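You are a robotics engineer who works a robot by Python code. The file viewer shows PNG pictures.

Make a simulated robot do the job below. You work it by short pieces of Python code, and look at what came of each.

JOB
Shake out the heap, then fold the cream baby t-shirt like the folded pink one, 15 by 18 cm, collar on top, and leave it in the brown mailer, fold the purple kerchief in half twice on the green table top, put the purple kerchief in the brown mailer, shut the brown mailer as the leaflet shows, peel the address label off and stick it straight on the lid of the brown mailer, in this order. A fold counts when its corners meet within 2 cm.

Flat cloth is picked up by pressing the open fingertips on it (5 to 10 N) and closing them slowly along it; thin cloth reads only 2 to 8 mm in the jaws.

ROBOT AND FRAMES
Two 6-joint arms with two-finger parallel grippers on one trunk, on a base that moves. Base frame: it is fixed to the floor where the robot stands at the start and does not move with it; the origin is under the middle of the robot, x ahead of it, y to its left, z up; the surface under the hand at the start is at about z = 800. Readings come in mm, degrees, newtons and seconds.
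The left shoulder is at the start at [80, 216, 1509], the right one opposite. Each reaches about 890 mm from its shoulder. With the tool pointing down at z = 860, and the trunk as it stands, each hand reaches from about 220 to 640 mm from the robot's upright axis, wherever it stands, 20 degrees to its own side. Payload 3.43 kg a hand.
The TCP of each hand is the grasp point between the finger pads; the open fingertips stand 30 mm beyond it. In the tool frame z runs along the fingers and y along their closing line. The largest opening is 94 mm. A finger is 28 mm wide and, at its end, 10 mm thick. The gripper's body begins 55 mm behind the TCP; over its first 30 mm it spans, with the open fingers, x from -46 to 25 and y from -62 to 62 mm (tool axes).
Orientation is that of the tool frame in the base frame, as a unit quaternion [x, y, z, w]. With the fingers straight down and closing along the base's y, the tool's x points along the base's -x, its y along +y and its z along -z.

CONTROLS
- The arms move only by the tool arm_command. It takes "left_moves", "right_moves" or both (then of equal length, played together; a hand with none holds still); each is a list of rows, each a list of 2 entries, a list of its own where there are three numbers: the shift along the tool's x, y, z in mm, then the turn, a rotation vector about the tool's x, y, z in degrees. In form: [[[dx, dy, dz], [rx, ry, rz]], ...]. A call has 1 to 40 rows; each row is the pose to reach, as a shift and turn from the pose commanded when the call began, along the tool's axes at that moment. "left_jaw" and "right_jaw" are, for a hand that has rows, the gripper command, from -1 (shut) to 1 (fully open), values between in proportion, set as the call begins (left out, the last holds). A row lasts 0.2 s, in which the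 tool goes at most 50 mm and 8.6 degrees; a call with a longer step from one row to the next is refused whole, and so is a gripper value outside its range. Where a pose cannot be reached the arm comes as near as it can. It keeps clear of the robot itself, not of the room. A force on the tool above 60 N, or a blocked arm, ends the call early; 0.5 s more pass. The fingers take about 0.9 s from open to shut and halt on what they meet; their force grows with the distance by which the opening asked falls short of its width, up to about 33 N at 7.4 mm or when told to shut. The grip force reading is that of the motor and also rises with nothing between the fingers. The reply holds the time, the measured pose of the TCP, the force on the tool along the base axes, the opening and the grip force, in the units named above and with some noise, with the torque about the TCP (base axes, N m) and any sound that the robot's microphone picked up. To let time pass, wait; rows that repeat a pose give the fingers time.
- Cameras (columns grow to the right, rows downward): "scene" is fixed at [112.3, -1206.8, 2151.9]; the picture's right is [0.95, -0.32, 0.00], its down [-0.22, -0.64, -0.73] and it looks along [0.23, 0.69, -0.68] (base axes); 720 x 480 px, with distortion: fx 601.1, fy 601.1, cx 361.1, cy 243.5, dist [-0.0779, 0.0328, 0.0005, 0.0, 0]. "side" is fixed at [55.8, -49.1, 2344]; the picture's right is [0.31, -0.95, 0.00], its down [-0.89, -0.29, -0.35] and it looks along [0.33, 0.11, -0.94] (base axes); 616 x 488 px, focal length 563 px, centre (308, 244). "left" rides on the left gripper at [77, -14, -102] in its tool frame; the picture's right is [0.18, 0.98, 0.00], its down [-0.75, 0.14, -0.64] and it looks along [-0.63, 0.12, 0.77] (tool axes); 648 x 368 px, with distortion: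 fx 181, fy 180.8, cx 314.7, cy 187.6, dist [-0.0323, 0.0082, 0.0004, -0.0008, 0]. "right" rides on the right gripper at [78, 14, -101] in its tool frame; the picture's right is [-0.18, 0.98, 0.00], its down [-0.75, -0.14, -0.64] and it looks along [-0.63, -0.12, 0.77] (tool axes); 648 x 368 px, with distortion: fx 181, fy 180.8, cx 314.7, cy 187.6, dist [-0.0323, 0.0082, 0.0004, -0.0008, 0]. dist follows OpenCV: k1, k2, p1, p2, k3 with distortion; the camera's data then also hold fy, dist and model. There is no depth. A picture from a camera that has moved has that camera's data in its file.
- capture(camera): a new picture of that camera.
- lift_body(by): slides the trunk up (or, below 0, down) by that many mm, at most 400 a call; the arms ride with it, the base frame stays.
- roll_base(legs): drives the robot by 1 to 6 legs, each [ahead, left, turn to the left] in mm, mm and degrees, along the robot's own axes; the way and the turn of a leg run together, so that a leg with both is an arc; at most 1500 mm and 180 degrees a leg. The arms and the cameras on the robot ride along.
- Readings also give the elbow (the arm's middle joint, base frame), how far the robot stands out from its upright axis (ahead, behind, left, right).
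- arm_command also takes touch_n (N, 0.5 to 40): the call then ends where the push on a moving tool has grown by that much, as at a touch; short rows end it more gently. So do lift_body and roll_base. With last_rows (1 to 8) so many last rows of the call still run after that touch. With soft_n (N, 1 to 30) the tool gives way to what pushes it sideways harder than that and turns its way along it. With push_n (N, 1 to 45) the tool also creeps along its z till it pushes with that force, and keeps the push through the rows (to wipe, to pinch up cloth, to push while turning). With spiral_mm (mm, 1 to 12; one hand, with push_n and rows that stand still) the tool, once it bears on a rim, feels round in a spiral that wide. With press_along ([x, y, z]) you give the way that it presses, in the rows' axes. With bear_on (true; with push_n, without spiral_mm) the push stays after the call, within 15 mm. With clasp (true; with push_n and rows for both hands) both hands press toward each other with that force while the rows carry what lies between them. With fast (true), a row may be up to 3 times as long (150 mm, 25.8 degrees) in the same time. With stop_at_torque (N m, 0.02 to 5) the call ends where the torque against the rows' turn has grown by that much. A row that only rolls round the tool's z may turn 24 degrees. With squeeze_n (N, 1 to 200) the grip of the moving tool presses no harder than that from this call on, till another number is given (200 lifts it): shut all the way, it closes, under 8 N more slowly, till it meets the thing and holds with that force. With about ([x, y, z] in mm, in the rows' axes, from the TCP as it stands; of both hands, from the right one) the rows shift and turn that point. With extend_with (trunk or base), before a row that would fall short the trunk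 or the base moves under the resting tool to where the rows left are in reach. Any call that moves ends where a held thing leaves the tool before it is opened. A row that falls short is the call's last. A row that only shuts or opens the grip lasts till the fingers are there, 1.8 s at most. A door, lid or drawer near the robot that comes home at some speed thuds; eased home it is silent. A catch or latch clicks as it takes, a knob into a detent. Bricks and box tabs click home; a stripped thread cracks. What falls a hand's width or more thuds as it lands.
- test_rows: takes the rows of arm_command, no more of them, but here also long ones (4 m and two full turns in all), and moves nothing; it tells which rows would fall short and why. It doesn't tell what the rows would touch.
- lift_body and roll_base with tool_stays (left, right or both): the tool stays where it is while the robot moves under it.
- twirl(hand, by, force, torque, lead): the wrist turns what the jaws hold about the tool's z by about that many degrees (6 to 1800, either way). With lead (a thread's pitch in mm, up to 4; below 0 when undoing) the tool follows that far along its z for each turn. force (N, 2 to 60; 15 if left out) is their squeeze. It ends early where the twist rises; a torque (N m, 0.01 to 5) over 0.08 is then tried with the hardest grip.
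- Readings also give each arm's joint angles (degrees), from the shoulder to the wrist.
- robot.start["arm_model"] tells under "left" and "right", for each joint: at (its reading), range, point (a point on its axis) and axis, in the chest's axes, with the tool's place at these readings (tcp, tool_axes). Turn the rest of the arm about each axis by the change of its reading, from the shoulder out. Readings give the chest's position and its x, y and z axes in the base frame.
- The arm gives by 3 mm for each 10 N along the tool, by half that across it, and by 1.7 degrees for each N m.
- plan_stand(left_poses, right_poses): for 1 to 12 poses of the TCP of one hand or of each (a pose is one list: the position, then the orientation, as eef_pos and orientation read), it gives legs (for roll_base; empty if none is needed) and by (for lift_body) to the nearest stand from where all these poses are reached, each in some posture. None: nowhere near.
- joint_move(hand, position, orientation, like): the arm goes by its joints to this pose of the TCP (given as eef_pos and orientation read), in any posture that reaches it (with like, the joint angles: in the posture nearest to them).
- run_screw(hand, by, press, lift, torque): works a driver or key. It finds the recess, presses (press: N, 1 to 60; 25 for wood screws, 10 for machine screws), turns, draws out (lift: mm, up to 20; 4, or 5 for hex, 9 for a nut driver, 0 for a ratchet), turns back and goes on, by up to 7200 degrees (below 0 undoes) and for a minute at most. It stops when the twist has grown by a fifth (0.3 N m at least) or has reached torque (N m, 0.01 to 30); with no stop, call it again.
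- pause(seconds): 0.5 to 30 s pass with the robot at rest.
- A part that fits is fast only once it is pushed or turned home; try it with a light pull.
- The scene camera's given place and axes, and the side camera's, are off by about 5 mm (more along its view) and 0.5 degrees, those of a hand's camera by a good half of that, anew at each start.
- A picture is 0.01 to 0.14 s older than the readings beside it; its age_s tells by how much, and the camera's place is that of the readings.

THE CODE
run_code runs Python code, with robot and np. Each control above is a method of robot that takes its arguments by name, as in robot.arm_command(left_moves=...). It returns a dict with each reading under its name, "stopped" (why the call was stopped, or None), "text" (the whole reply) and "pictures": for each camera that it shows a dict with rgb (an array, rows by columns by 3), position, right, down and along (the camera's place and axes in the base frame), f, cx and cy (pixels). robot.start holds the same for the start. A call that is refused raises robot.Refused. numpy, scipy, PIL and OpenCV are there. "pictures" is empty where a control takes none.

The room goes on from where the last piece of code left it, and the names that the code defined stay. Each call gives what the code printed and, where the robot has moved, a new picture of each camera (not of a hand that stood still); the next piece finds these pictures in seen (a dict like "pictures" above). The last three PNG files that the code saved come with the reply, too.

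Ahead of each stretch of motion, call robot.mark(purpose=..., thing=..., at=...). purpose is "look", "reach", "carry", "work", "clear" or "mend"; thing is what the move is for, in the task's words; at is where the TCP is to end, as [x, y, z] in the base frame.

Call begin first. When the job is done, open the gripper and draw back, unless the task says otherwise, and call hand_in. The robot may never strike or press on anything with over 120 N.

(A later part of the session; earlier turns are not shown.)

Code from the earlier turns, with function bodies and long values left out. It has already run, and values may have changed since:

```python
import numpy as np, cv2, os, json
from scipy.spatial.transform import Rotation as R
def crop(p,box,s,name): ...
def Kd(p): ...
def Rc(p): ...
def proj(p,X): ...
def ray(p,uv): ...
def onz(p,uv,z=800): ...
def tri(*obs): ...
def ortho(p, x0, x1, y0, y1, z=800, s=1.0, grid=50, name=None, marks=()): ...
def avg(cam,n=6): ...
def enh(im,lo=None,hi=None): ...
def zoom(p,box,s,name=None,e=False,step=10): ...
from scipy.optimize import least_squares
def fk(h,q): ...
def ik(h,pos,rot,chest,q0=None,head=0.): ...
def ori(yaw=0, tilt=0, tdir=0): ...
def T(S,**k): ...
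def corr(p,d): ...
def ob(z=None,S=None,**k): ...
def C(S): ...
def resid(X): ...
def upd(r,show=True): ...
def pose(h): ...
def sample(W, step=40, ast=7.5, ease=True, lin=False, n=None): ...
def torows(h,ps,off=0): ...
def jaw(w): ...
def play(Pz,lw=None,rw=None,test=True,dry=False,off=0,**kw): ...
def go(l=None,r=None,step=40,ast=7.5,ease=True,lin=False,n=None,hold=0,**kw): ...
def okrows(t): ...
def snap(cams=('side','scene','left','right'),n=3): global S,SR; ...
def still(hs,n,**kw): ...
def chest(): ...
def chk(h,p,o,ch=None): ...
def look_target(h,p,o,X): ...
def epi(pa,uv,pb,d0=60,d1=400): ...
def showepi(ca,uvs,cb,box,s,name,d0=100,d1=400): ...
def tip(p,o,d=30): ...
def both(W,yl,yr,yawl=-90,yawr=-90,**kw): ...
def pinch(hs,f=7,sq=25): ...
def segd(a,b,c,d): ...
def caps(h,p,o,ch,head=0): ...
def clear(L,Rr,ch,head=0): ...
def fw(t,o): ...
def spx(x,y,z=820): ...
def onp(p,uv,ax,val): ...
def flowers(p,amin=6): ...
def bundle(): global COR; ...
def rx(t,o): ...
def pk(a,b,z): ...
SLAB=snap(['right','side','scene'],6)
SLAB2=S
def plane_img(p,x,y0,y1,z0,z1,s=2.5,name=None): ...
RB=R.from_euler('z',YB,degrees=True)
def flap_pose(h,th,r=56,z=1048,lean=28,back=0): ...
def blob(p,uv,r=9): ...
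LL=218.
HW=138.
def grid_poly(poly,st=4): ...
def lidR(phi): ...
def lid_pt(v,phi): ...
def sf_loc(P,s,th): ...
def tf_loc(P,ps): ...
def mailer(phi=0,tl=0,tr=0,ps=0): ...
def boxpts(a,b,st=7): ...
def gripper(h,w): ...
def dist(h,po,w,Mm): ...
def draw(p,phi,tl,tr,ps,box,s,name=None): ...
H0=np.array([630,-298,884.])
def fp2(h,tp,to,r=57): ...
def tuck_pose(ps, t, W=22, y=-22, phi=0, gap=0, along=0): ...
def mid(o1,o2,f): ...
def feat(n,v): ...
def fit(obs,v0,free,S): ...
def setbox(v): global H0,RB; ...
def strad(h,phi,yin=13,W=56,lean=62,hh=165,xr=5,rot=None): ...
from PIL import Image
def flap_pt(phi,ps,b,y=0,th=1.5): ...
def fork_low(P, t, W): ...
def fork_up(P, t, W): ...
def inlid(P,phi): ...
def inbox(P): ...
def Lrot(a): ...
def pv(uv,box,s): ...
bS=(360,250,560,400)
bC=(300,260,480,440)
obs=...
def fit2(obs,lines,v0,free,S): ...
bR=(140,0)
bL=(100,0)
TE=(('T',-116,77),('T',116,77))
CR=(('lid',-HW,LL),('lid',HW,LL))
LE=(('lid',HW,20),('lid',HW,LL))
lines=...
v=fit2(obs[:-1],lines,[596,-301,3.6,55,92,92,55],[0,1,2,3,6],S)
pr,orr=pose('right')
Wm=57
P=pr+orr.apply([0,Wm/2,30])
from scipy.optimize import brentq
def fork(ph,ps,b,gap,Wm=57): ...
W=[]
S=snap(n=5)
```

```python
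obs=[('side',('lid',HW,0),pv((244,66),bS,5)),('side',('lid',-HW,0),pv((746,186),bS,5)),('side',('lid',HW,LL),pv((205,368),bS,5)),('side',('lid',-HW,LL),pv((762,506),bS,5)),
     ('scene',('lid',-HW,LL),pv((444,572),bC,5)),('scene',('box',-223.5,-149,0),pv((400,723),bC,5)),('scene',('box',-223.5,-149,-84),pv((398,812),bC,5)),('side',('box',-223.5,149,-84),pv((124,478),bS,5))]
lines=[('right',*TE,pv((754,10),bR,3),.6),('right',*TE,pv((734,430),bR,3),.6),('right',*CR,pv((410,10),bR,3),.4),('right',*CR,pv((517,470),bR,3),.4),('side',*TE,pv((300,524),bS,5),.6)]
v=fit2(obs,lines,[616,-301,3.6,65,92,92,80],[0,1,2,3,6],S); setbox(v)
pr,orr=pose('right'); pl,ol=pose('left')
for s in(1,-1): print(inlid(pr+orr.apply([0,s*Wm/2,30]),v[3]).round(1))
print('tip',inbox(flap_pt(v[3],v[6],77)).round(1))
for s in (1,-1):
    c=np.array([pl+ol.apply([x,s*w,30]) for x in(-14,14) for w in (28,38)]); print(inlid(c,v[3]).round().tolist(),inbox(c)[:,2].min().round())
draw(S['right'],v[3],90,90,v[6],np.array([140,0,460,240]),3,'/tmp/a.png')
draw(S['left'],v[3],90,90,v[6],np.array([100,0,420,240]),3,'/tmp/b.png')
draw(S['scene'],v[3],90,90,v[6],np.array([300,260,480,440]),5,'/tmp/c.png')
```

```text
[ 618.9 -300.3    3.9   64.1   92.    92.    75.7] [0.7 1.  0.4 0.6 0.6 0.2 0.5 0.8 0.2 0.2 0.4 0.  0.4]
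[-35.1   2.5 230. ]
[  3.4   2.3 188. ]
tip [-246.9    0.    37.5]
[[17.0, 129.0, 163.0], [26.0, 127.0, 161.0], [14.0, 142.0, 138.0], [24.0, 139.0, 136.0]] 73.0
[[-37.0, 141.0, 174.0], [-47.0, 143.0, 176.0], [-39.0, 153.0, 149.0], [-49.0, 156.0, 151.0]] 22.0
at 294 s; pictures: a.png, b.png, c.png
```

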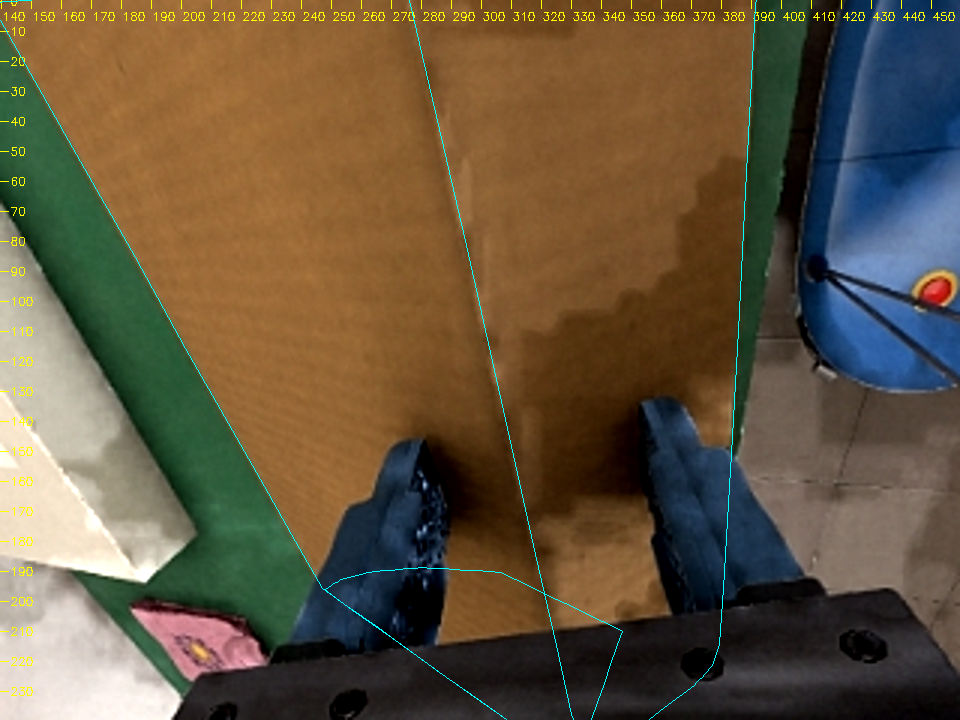

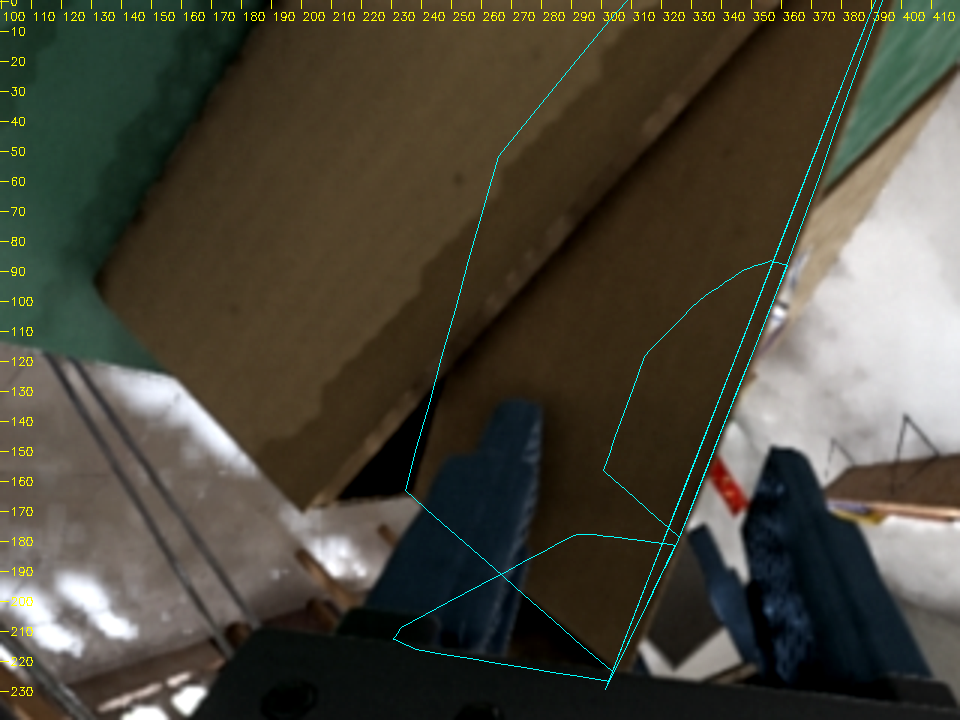

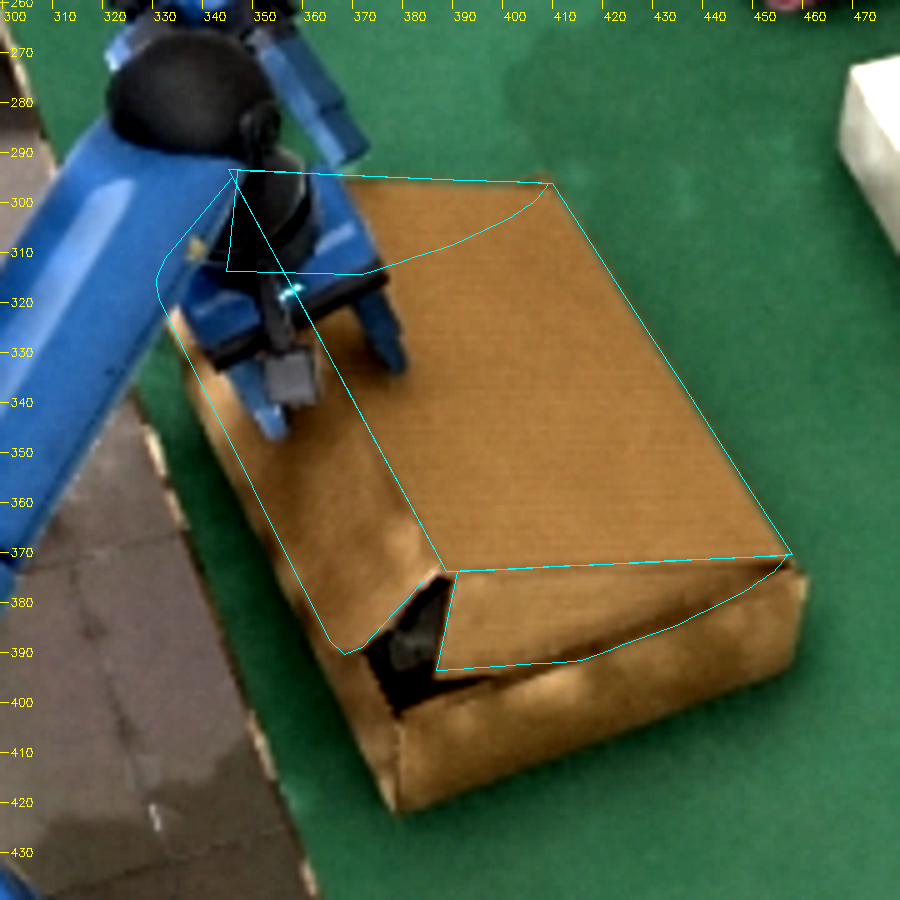

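```python
ob=RB*R.from_euler('y',-4,degrees=True)*ori(-90,24,-90)
print(ob.as_matrix().round(2))
Pb=H0+RB.apply([6.5,4,-22])
B=(Pb-ob.apply([0,-38,30]),ob)
G=gripper('left',56)
for k in G:
    Q=inbox(B[0]+ob.apply(G[k])); low=Q[Q[:,2]<2]
    print(k,Q[:,2].min().round(),low[:,0].min().round(1) if len(low) else None)
chk('left',*B); print(dist('left',B,56,mailer(62,90,90,76)),clear(B,pose('right'),chest()))
w1=(pl+ol.apply([0,0,-26])+[6,0,6],ol)
w2=(w1[0]+[70,-5,45],mid(ol,ob,.35))
w3=(B[0]+[2,55,75],mid(ol,ob,.85))
w4=(B[0]+[6,6,28],ob)
PL=sample({'left':[pose('left'),w1,w2,w3,w4,B]},step=42)
for po in PL['left']: print(po[0].round(),dist('left',po,56,mailer(64,90,90,76)),'|',clear(po,pose('right'),chest()))
play(PL,dry=True)
```

```text
[[-0.03  1.    0.09]
 [ 0.91  0.07 -0.4 ]
 [-0.41  0.07 -0.91]]
fing -28.0 -1.1
body 44.0 None
cam 44.0 None
left [ 660.16525267 -281.29828486  891.99034921] [-12.  36.   0.  35.  25. -63. -85.] err 0.0 elbow [ 360. -138. 1217.] wrist [ 641. -199. 1079.]
fing-lid 1 body-lid 28 cam-lid 43 clr 84 (0, 1) err 0/0 j4 35/114
[ 453. -127.  965.] fing-L 19 fing-lid 27 fing-tuck 51 | clr 160 (3, 3) err 0/0 j4 92/114
[ 461. -122.  988.] fing-L 24 fing-lid 25 fing-tuck 47 | clr 159 (3, 3) err 0/0 j4 98/114
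[ 487. -124. 1007.] fing-L 28 fing-lid 28 fing-tuck 57 | clr 157 (3, 3) err 0/0 j4 101/114
[ 518. -126. 1017.] fing-L 42 fing-lid 42 fing-tuck 80 | clr 157 (3, 3) err 0/0 j4 101/114
[ 552. -135. 1014.] fing-L 50 fing-lid 50 body-lid 96 | clr 151 (3, 3) err 0/0 j4 98/114
[ 586. -152. 1007.] fing-lid 51 fing-L 51 body-lid 100 | clr 144 (3, 3) err 0/0 j4 91/114
[ 618. -173.  997.] fing-lid 55 fing-L 56 body-lid 99 | clr 142 (3, 3) err 0/0 j4 84/114
[ 646. -198.  984.] fing-lid 55 fing-L 67 body-lid 94 | clr 142 (3, 3) err 0/0 j4 75/114
[ 662. -226.  967.] fing-lid 47 fing-L 80 body-lid 90 | clr 121 (0, 1) err 0/0 j4 65/114
[ 665. -258.  943.] fing-lid 27 body-lid 75 body-L 90 | clr 101 (0, 1) err 0/0 j4 55/114
[ 665. -278.  911.] fing-lid 9 body-lid 49 cam-L 63 | clr 86 (0, 1) err 0/0 j4 41/114
[ 660. -281.  892.] fing-lid 1 body-lid 30 cam-L 44 | clr 84 (0, 1) err 0/0 j4 35/114
12 rows every row is in reach
at 294 s; pictures: scene, side
```

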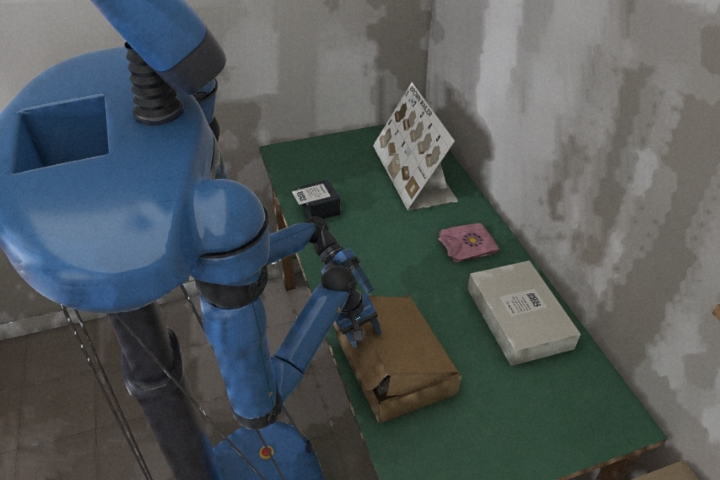

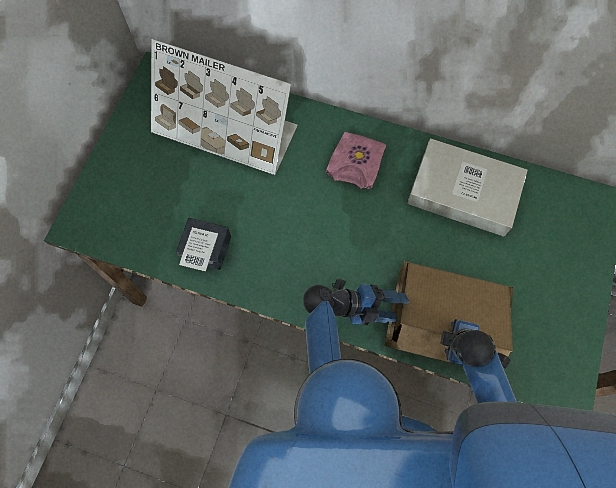

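```python
ob=RB*R.from_euler('y',-4,degrees=True)*ori(-90,28,-90)
Pb=H0+RB.apply([10.5,2,-26])
B=(Pb-ob.apply([0,-38,30]),ob)
w3=(B[0]+[-4,52,70],mid(ol,ob,.85)); w4=(B[0]+[5,6,28],ob)
w1=(pl+ol.apply([0,0,-18])+[8,0,8],ol); w2=(w1[0]+[70,-8,38],mid(ol,ob,.35))
PL=sample({'left':[pose('left'),w1,w2,w3,w4,B]},step=44)
print([dist('left',po,56,mailer(64,90,90,76)).split()[1] for po in PL['left']])
robot.mark(purpose='reach',thing='rear wall of the brown mailer (backstop)',at=B[0].tolist())
r=play(PL)
S=snap(n=5)
draw(S['right'],v[3],90,90,v[6],np.array([140,0,460,240]),3,'/tmp/a.png')
draw(S['left'],v[3],90,90,v[6],np.array([100,0,420,240]),3,'/tmp/b.png')
draw(S['scene'],v[3],90,90,v[6],np.array([300,260,480,440]),5,'/tmp/c.png')
```

```text
['18', '16', '23', '36', '40', '44', '45', '40', '25', '9', '3']
t=297.4 stop=None
 l [ 663.7 -281.5  887. ] F[-0.9 -0.5 -0.7] w=56.0 g=0.0 q=[-12.  40.   0.  24.  31. -57. -92.]
 r [ 415.8 -312.   989.8] F[-2.9  0.6  2. ] w=56.7 g=0.4 q=[-40.  -7.   0. 115. -10. -94. -55.]
at 297 s; pictures: scene, left, side, a.png, b.png, c.png
```

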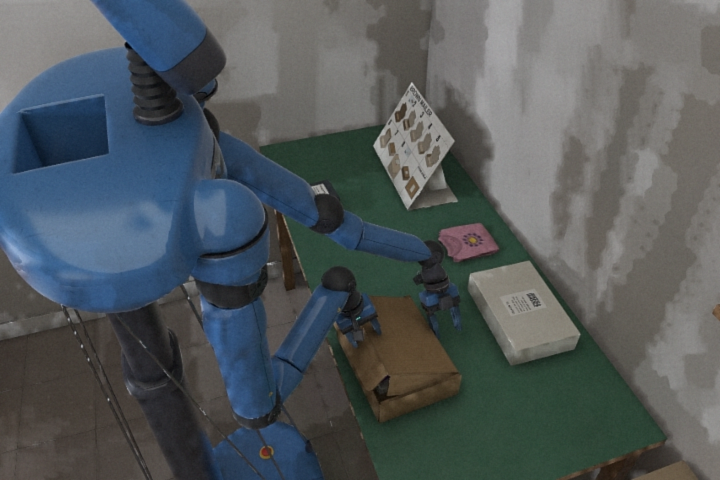

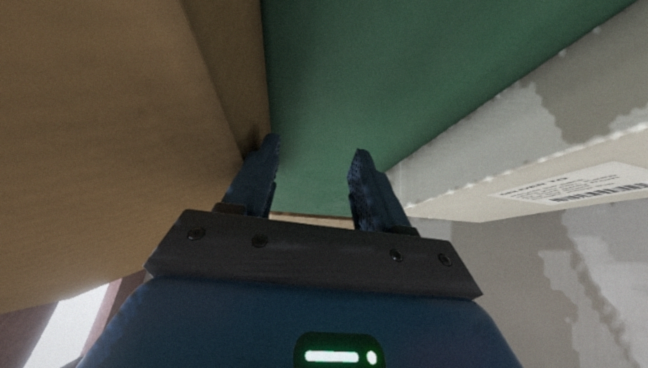

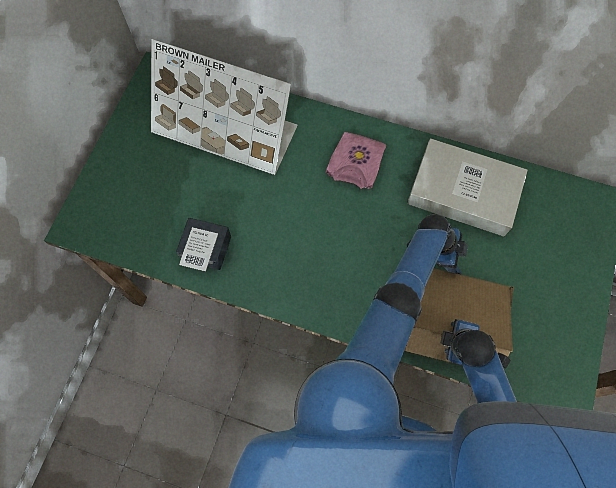

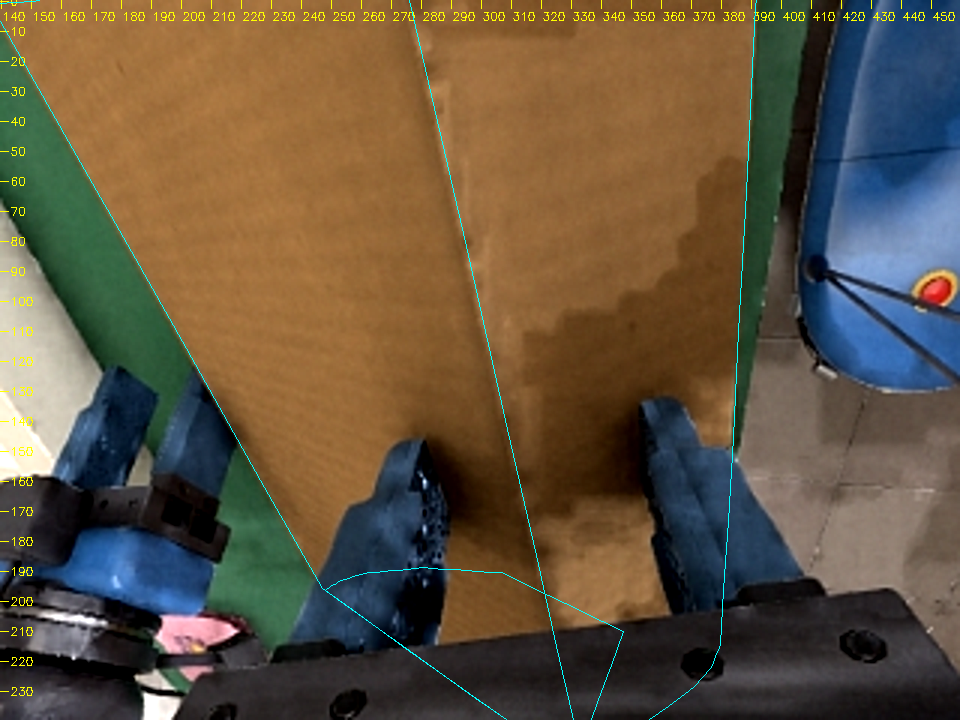

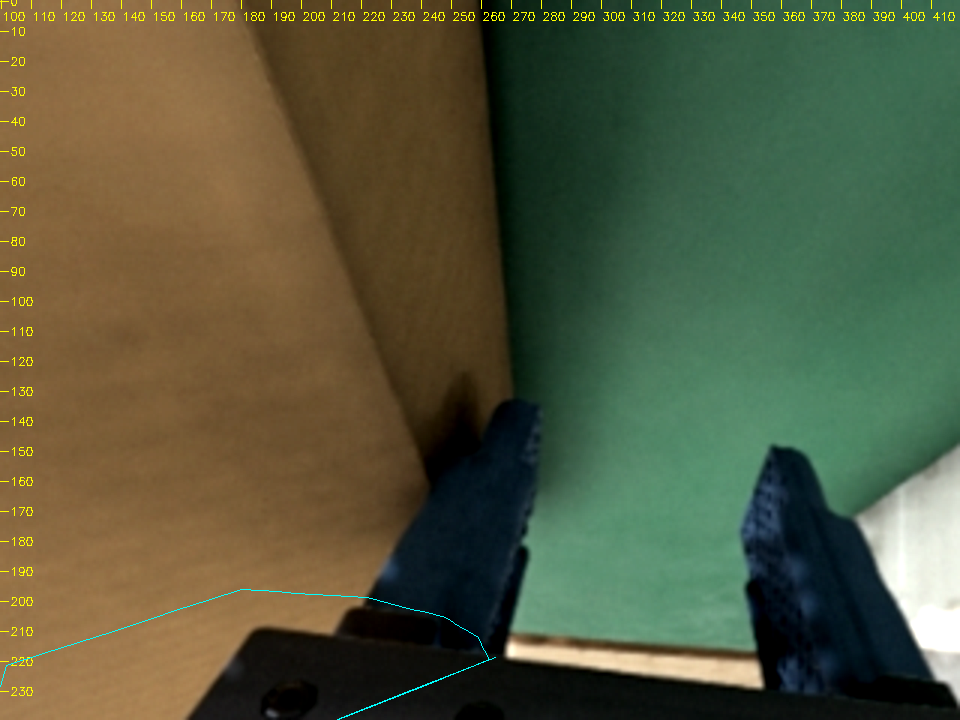

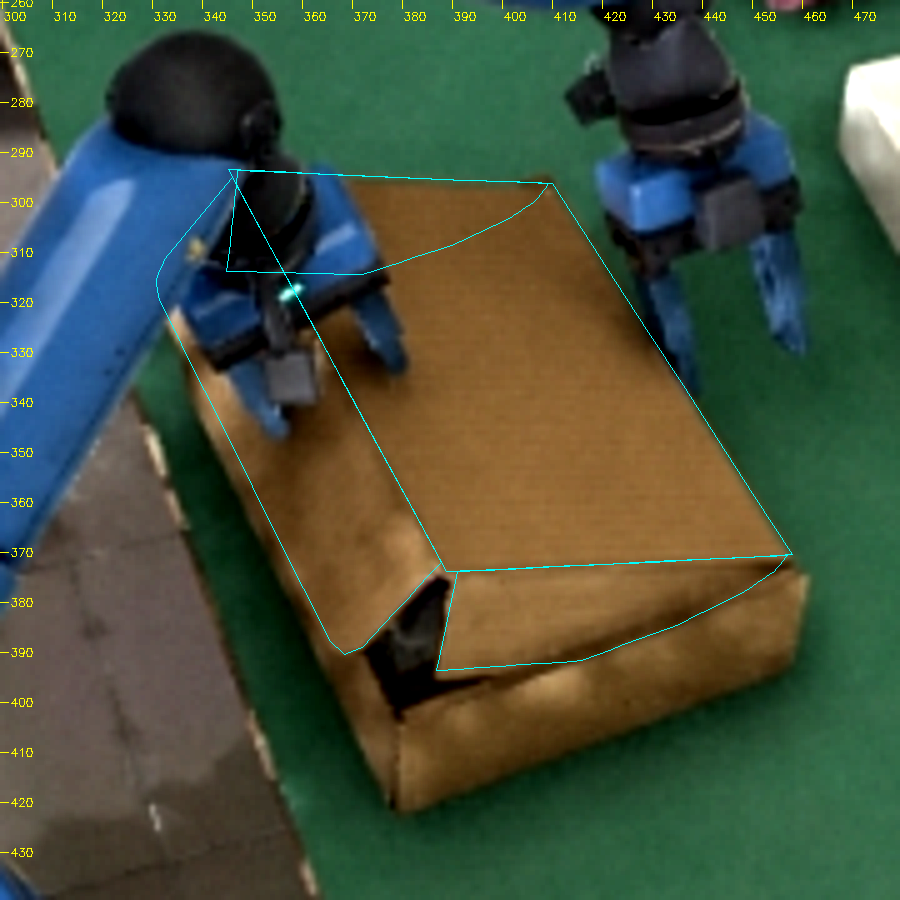

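```python
setbox([v[0]+4,v[1]+.3,v[2]])
W=[]
for ph,ps,b,g in ((64,80,37,3.5),(63.5,93,37,3),(63,108,37,2)):
    po,t=fork(ph,ps,b,g); W.append(po); print(po[0].round(1),round(t,1))
robot.mark(purpose='work',thing='tuck flap of the brown mailer',at=W[-1][0].tolist())
r=go(r=W,step=7)
S=snap(n=5)
draw(S['right'],63,90,90,108,np.array([140,0,460,240]),3,'/tmp/a.png')
draw(S['side'],63,90,90,108,np.array([360,250,560,400]),5,'/tmp/b.png')
draw(S['scene'],63,90,90,108,np.array([300,260,480,440]),5,'/tmp/c.png')
```

```text
[ 422.2 -313.7  987.9] 18.1
[ 429.9 -313.2  985.3] 18.1
[ 442.  -312.4  982.8] 14.3
t=298.9 stop=None
 l [ 665.6 -281.4  888.1] F[ 1.6 -2.6 -0.3] w=55.6 g=0.1 q=[-12.  42.   0.  22.  32. -57. -92.]
 r [ 440.4 -313.   982.6] F[-6.   1.   3.1] w=57.0 g=1.6 q=[-36.  -3.   0. 110.  -8. -95. -58.]
at 299 s; pictures: scene, right, side, a.png, b.png, c.png
```

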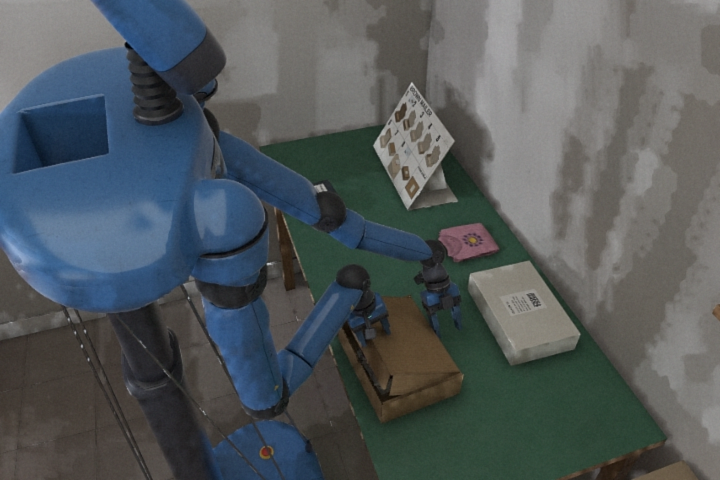

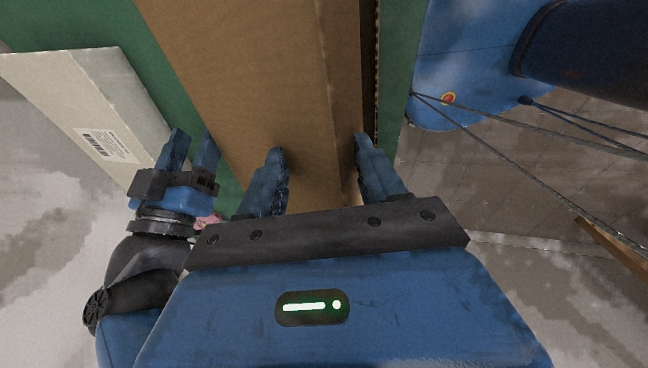

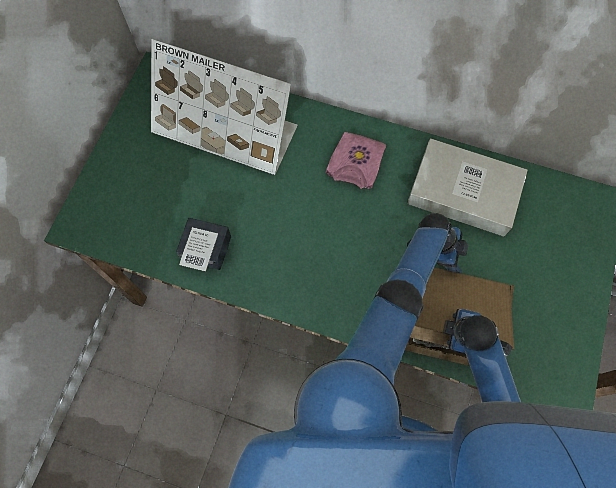

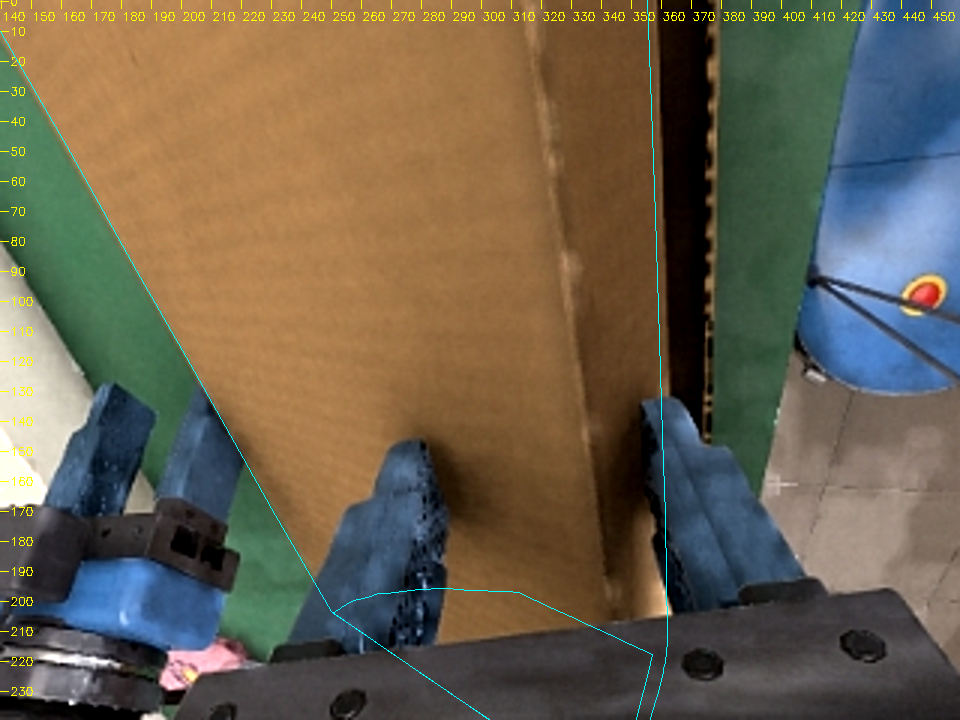

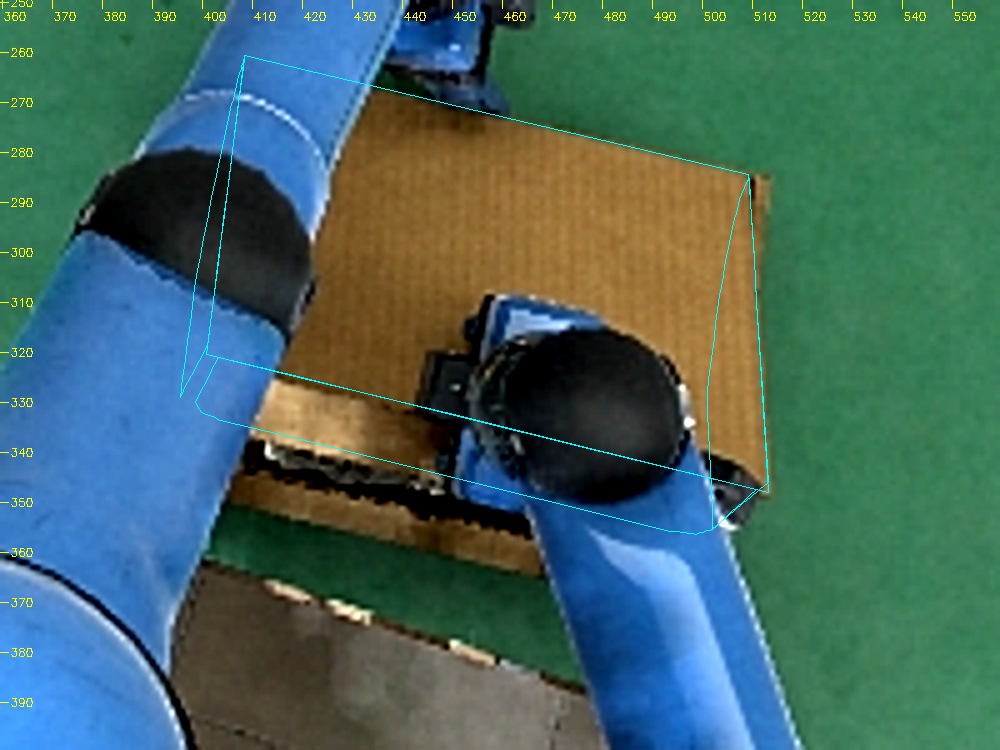

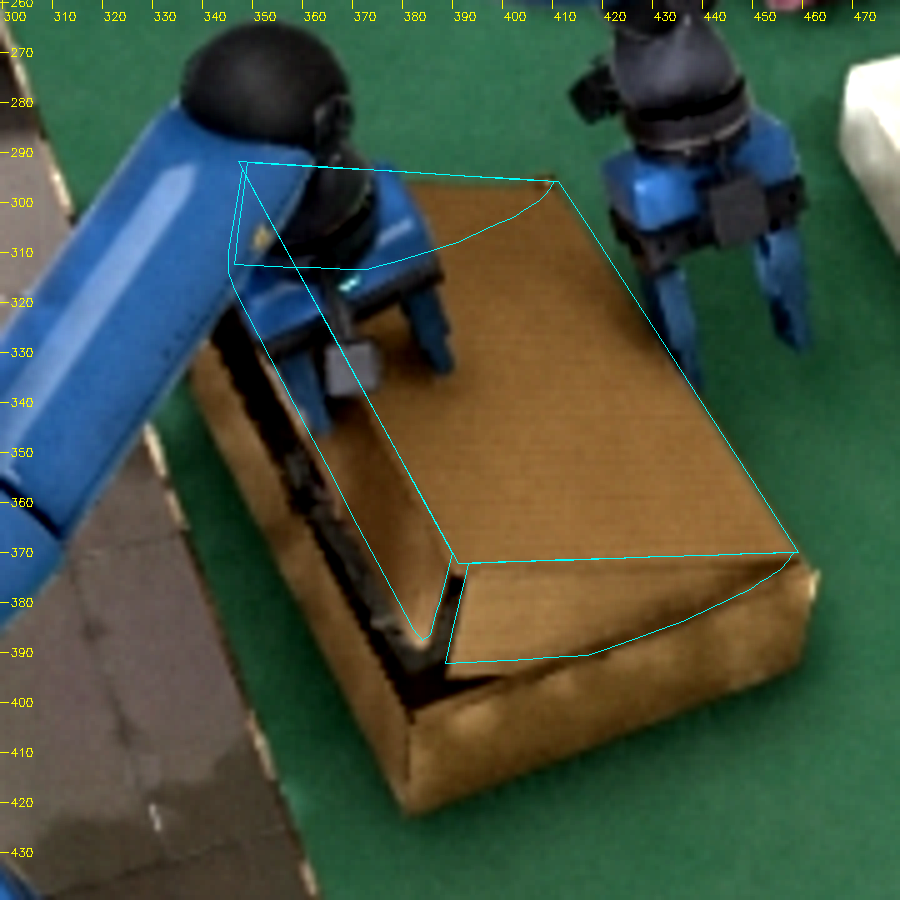

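```python
obs=[('side',('lid',-HW,0),pv((750,178),bS,5)),('side',('lid',-HW,LL),pv((765,494),bS,5)),
     ('scene',('lid',-HW,LL),pv((456,573),bC,5)),('scene',('box',-223.5,-149,0),pv((411,722),bC,5)),('scene',('box',-223.5,-149,-84),pv((409,812),bC,5))]
HE=(('lid',-HW,0),('lid',HW,0)); FE=(('box',-222,-140,0),('box',-222,140,0))
lines=[('right',*TE,pv((659,10),bR,3),.6),('right',*TE,pv((667,380),bR,3),.6),('right',*CR,pv((530,10),bR,3),.5),('right',*CR,pv((606,570),bR,3),.5),('right',*HE,pv((60,150),bR,3),.5),('right',*HE,pv((300,555),bR,3),.5),
       ('right',*FE,pv((713,10),bR,3),.5),('right',*FE,pv((707,420),bR,3),.5),('side',*HE,pv((390,94),bS,5),1)]
v=fit2(obs,lines,[623,-300,3.9,64,92,92,105],[0,1,2,3,6],S); setbox(v)
pr,orr=pose('right')
lo=inlid(pr+orr.apply([0,Wm/2,30]),v[3]); up=inlid(pr+orr.apply([0,-Wm/2,30]),v[3]); print(lo.round(1),up.round(1),'tip',inbox(flap_pt(v[3],v[6],77)).round(1))
def hinge_rot(po,d):
    Q=RB*R.from_euler('y',-d,degrees=True)*RB.inv(); return (H0+Q.apply(po[0]-H0),Q*po[1])
W=[hinge_rot((pr,orr),a-v[3]) for a in (68,72,76.5)]
W[-1]=(W[-1][0]+RB.apply([-1.5,0,0]),W[-1][1])
for po in W: print(po[0].round(1),inbox([po[0]+po[1].apply([0,w,30]) for w in(28.5,38.5,-28.5)]).round(1).tolist())
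robot.mark(purpose='work',thing='lid of the brown mailer',at=W[-1][0].tolist())
r=go(r=W,step=11)
S=snap(n=5)
draw(S['right'],76.5,90,90,102,np.array([140,0,460,240]),3,'/tmp/a.png')
draw(S['scene'],76.5,90,90,102,np.array([300,260,480,440]),5,'/tmp/c.png')
```

```text
[ 623.7 -300.2    4.2   64.4   92.    92.   106. ] [1.2 0.7 0.4 0.2 0.3 0.3 0.4 0.2 0.1 0.8 0.3 0.1 0.1 0.9]
[-31.8   0.8 211.2] [  4.5   0.4 167.2] tip [-210.9    0.    18.6]
[ 434.6 -313.4  970.8] [[-207.7, 0.8, 49.6], [-217.3, 0.8, 46.6], [-153.4, 0.4, 66.8]]
[ 429.  -313.8  957.4] [[-210.7, 0.8, 35.0], [-220.0, 0.8, 31.3], [-157.7, 0.4, 55.9]]
[ 422.3 -314.3  941.8] [[-214.3, 0.8, 18.4], [-223.3, 0.8, 14.0], [-163.1, 0.4, 43.4]]
t=300.3 stop=None
 l [ 665.5 -281.4  888.2] F[ 0.1 -2.1  1.1] w=55.6 g=0.0 q=[-12.  42.   0.  22.  32. -57. -92.]
 r [ 423.3 -313.7  942.2] F[-2.3  0.6  2.4] w=57.4 g=3.6 q=[-43. -12.   0. 108. -17. -76. -49.]
at 300 s; pictures: scene, right, side, a.png, c.png
```

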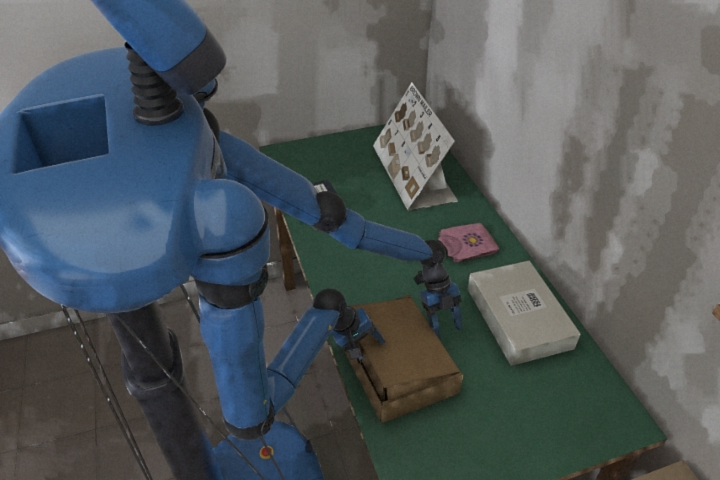

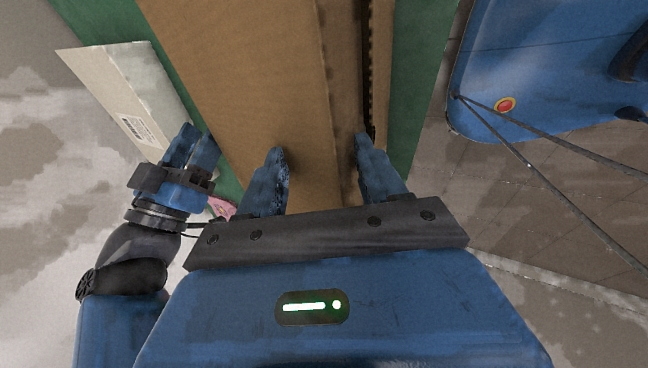

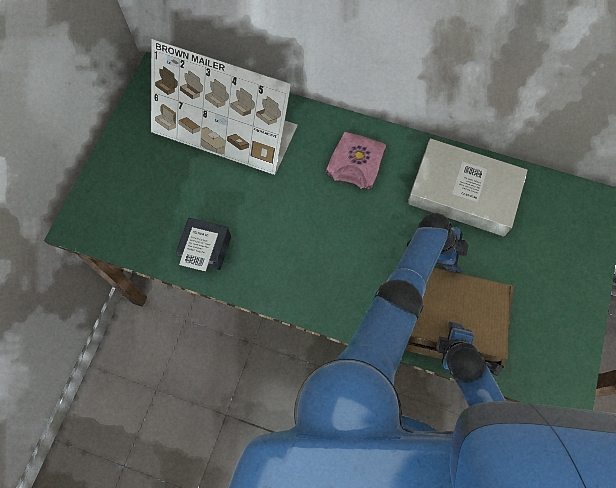

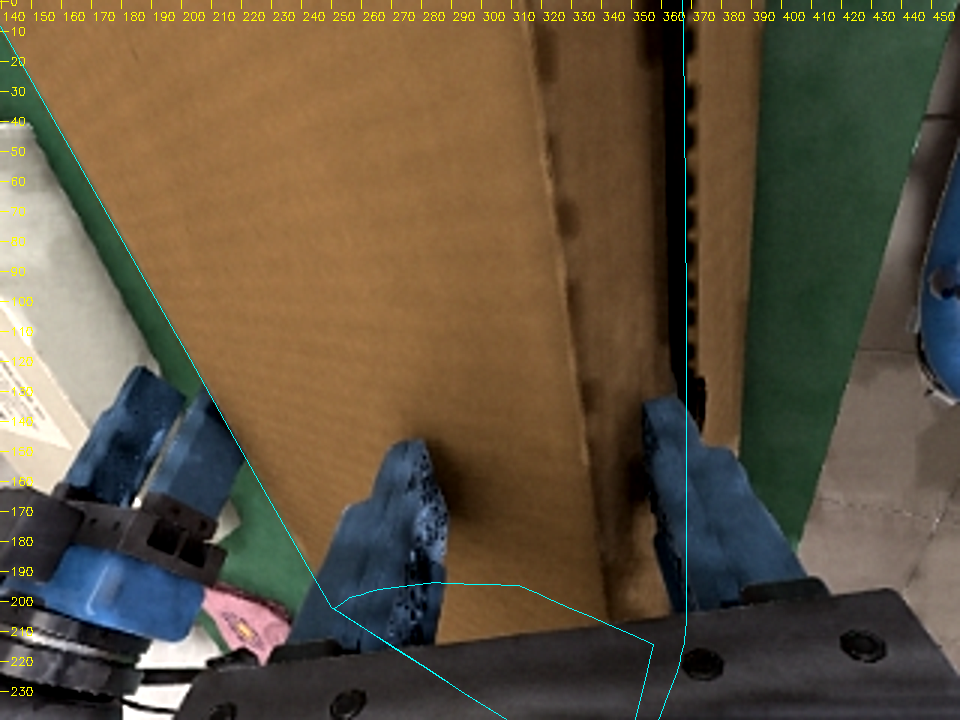

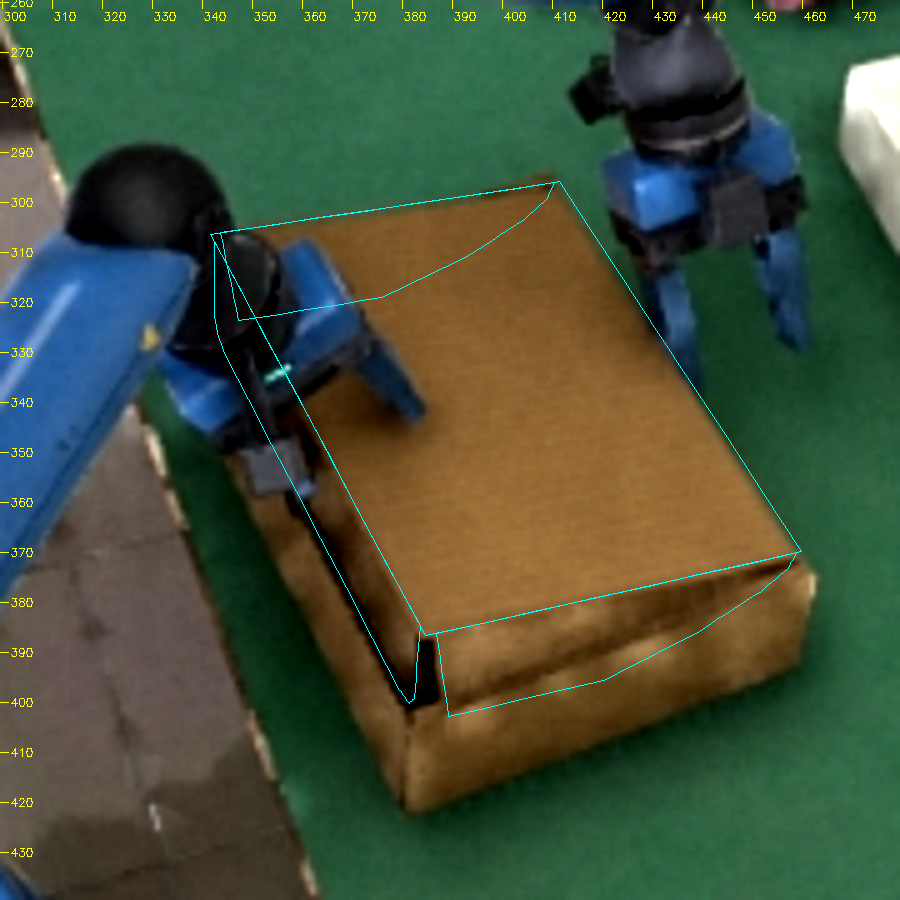

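```python
pr,orr=pose('right')
U=inlid(pr+orr.apply([0,-57.4/2,30]),76.5); print(U.round(1))
def press_pose(ph,t,W=80): return fork_up(lid_pt([U[0]-.5,U[1],U[2]],ph),t,W)
rows=[press_pose(77.5,22,72),press_pose(79,19),press_pose(82,17),press_pose(85,16)]
for po in rows: print(po[0].round(1),inbox([po[0]+po[1].apply([0,w,30]) for w in(40,50,-40)]).round(1).tolist())
robot.mark(purpose='work',thing='lid of the brown mailer',at=press_pose(90,15)[0].tolist())
r=play({'right':rows},rw=80)
if r['stopped']: print('stopped',r['stopped'])
else:
    rows=[press_pose(ph,16) for ph in (86.5,88,89.2,90.4,91.6,92.8)]
    r=play({'right':rows},touch_n=8); print(r['text'][:400])
pr,orr=pose('right'); print(inbox(pr+orr.apply([0,-40,30])).round(1))
S=snap(n=5)
draw(S['right'],90,90,90,90,np.array([140,0,460,240]),3,'/tmp/a.png')
zoom(S['scene'],(300,260,480,440),5,'/tmp/c.png',True)
```

```text
[  5.2   1.2 167.6]
[ 416.9 -314.3  939.2] [[-233.1, 1.2, 12.4], [-242.4, 1.2, 8.6], [-158.9, 1.2, 42.3]]
[ 413.  -314.6  935.9] [[-239.3, 1.2, 10.5], [-248.7, 1.2, 7.3], [-163.6, 1.2, 36.6]]
[ 411.8 -314.7  929. ] [[-241.8, 1.2, 4.6], [-251.4, 1.2, 1.6], [-165.3, 1.2, 28.0]]
[ 410.9 -314.7  921.1] [[-243.5, 1.2, -2.8], [-253.1, 1.2, -5.5], [-166.6, 1.2, 19.3]]
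t=301.5 stop=None
 l [ 664.2 -281.4  887. ] F[-0.7 -2.4 -0.1] w=56.0 g=0.0 q=[-12.  42.   0.  22.  32. -57. -92.]
 r [ 411.6 -315.   921.2] F[-0.8  0.8  2.6] w=80.5 g=0.6 q=[-40.  -9.   0. 104. -10. -82. -53.]
t=302.9 stop=None
 l [ 664.1 -281.6  887.3] F[ 1.5 -2.2 -0.1] w=56.0 g=0.0 q=[-12.  42.   0.  22.  32. -57. -92.]
 r [ 409.8 -314.6  900. ] F[-2.7 -1.2  6.9] w=80.5 g=0.3 q=[-40.  -9.   0. 100. -10. -79. -52.]
time: 302.9
left_eef_pos: [664.1, -281.6, 887.3]
left_orientation: [0.667, 0.704, -0.141, 0.198]
left_force: [1.5, -2.2, -0.1]
left_torque: [0.26, -0.06, -0.1]
left_gripper_width: 56.0
left_grip_force: 0.0
left_joint angles: [-12.1, 41.5, 0.0, 22.3, 31.5, -56.6, -92.0]
left_elbow: [382.0, -136.0, 1242.0]
right_eef_pos: [409.8, -314.6, 900.0]
right_orientation: [0.724, -0.675, 0.096, -0.104]
right_
[-167.6    1.3   -1.6]
at 303 s; pictures: scene, right, side, a.png, c.png
```

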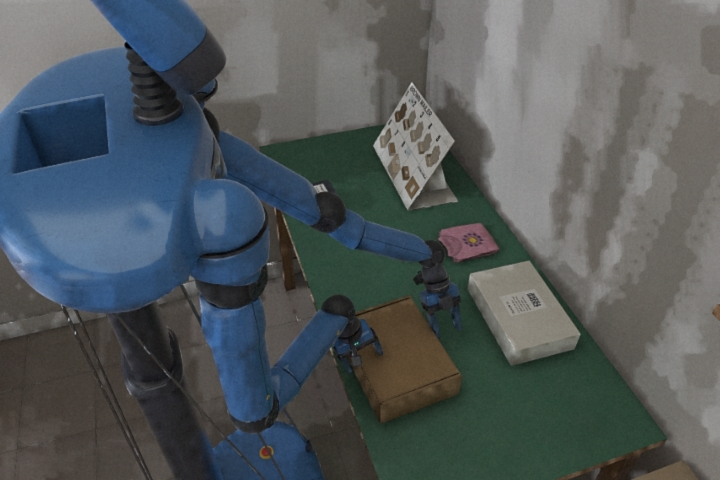

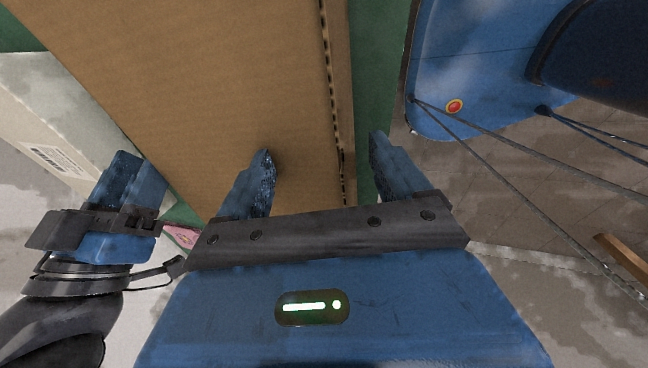

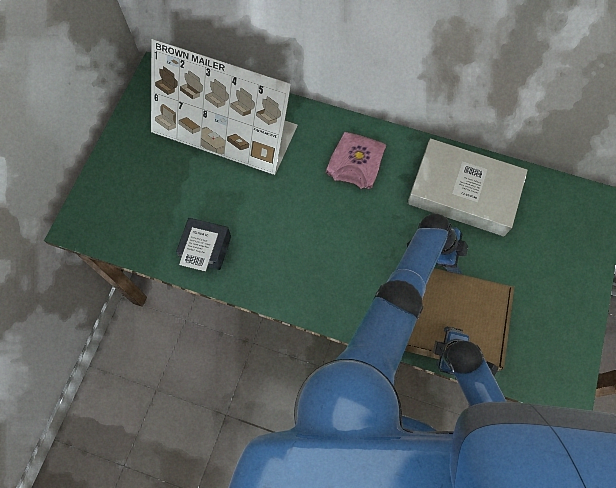

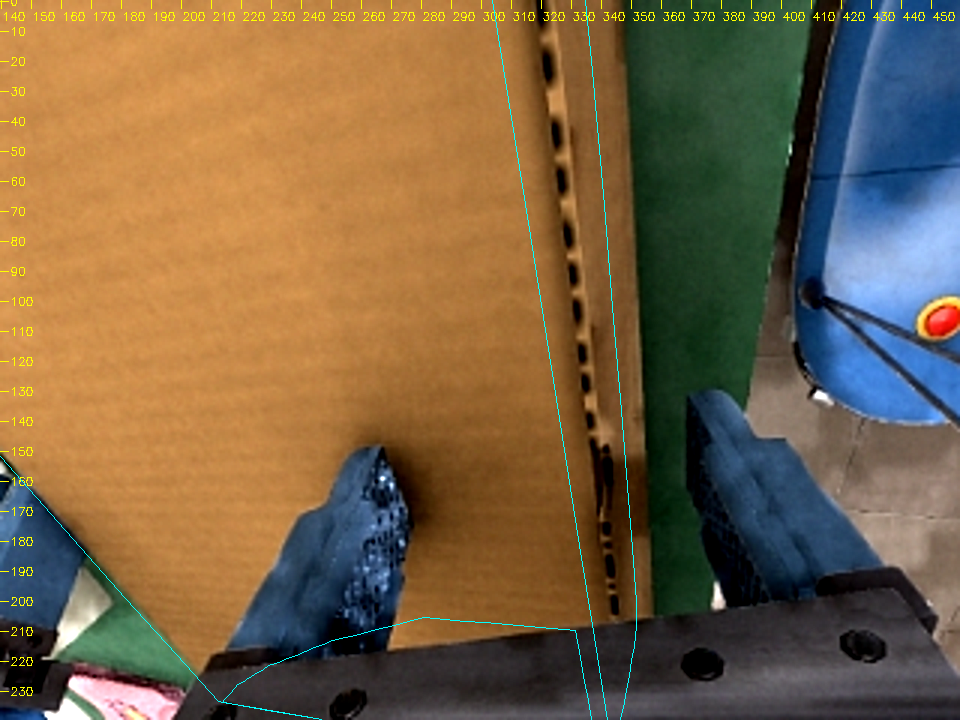

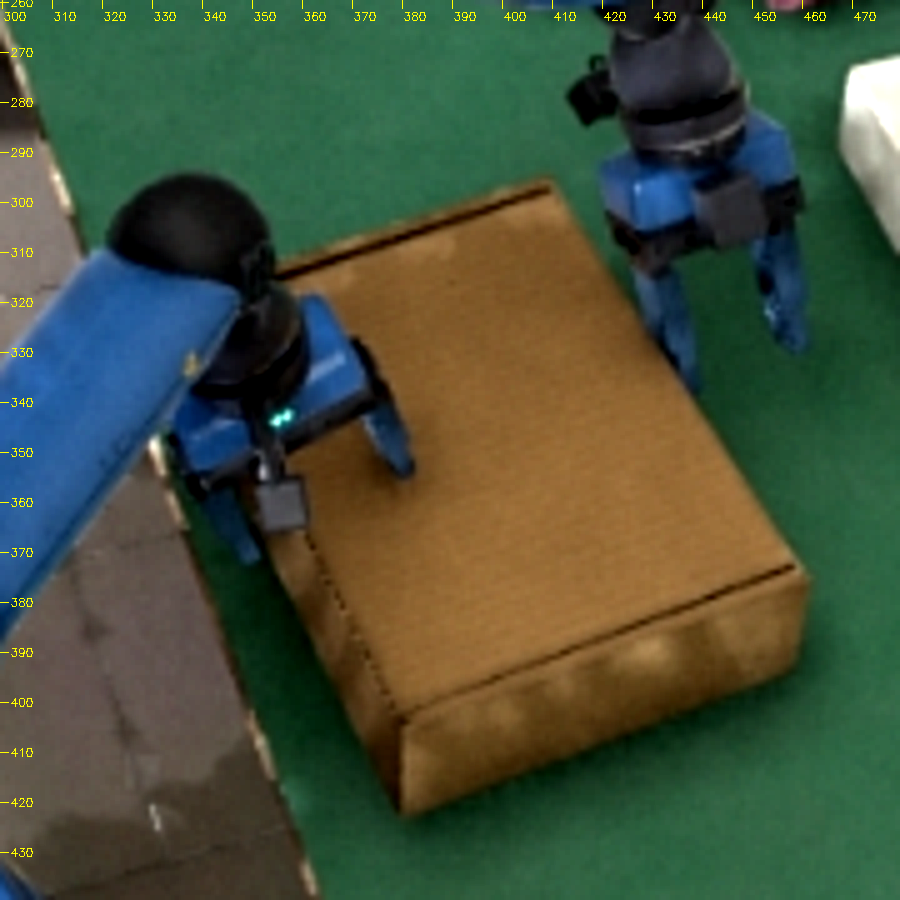

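```python
for nm,SS in (('SLAB',SLAB),('SLAB2',SLAB2)):
    for c in SS:
        print(nm,c,np.round(SS[c]['position']),np.round(proj(SS[c],np.array([[414,396,874.],[530,404,875]]))).tolist())
def around(p,P,w,h,s,name):
    u,v_=proj(p,np.array(P,float)); u=int(u); v_=int(v_)
    return zoom(p,(u-w,v_-h,u+w,v_+h),s,name,True)
around(SLAB['right'],[480,400,860],80,70,6,'/tmp/a.png')
around(SLAB2['right'],[480,400,860],80,70,6,'/tmp/b.png')
a=around(SLAB['side'],[490,400,860],36,36,9,None); b=around(SLAB['scene'],[490,400,860],36,36,9,None)
Image.fromarray(np.hstack([a,b])).save('/tmp/c.png')
```

```text
SLAB right [ 464.  256. 1099.] [[452.0, 163.0], [356.0, 161.0]]
SLAB side [  56.  -50. 2343.] [[192.0, 268.0], [205.0, 229.0]]
SLAB scene [  109. -1207.  2153.] [[295.0, 197.0], [327.0, 189.0]]
SLAB2 left [ 465.  711. 1130.] [[nan, nan], [-77.0, -87.0]]
SLAB2 scene [  109. -1207.  2153.] [[295.0, 197.0], [327.0, 189.0]]
SLAB2 side [  56.  -50. 2343.] [[192.0, 268.0], [205.0, 229.0]]
SLAB2 right [ 464.  256. 1198.] [[446.0, 129.0], [371.0, 132.0]]
at 303 s; pictures: a.png, b.png, c.png
```

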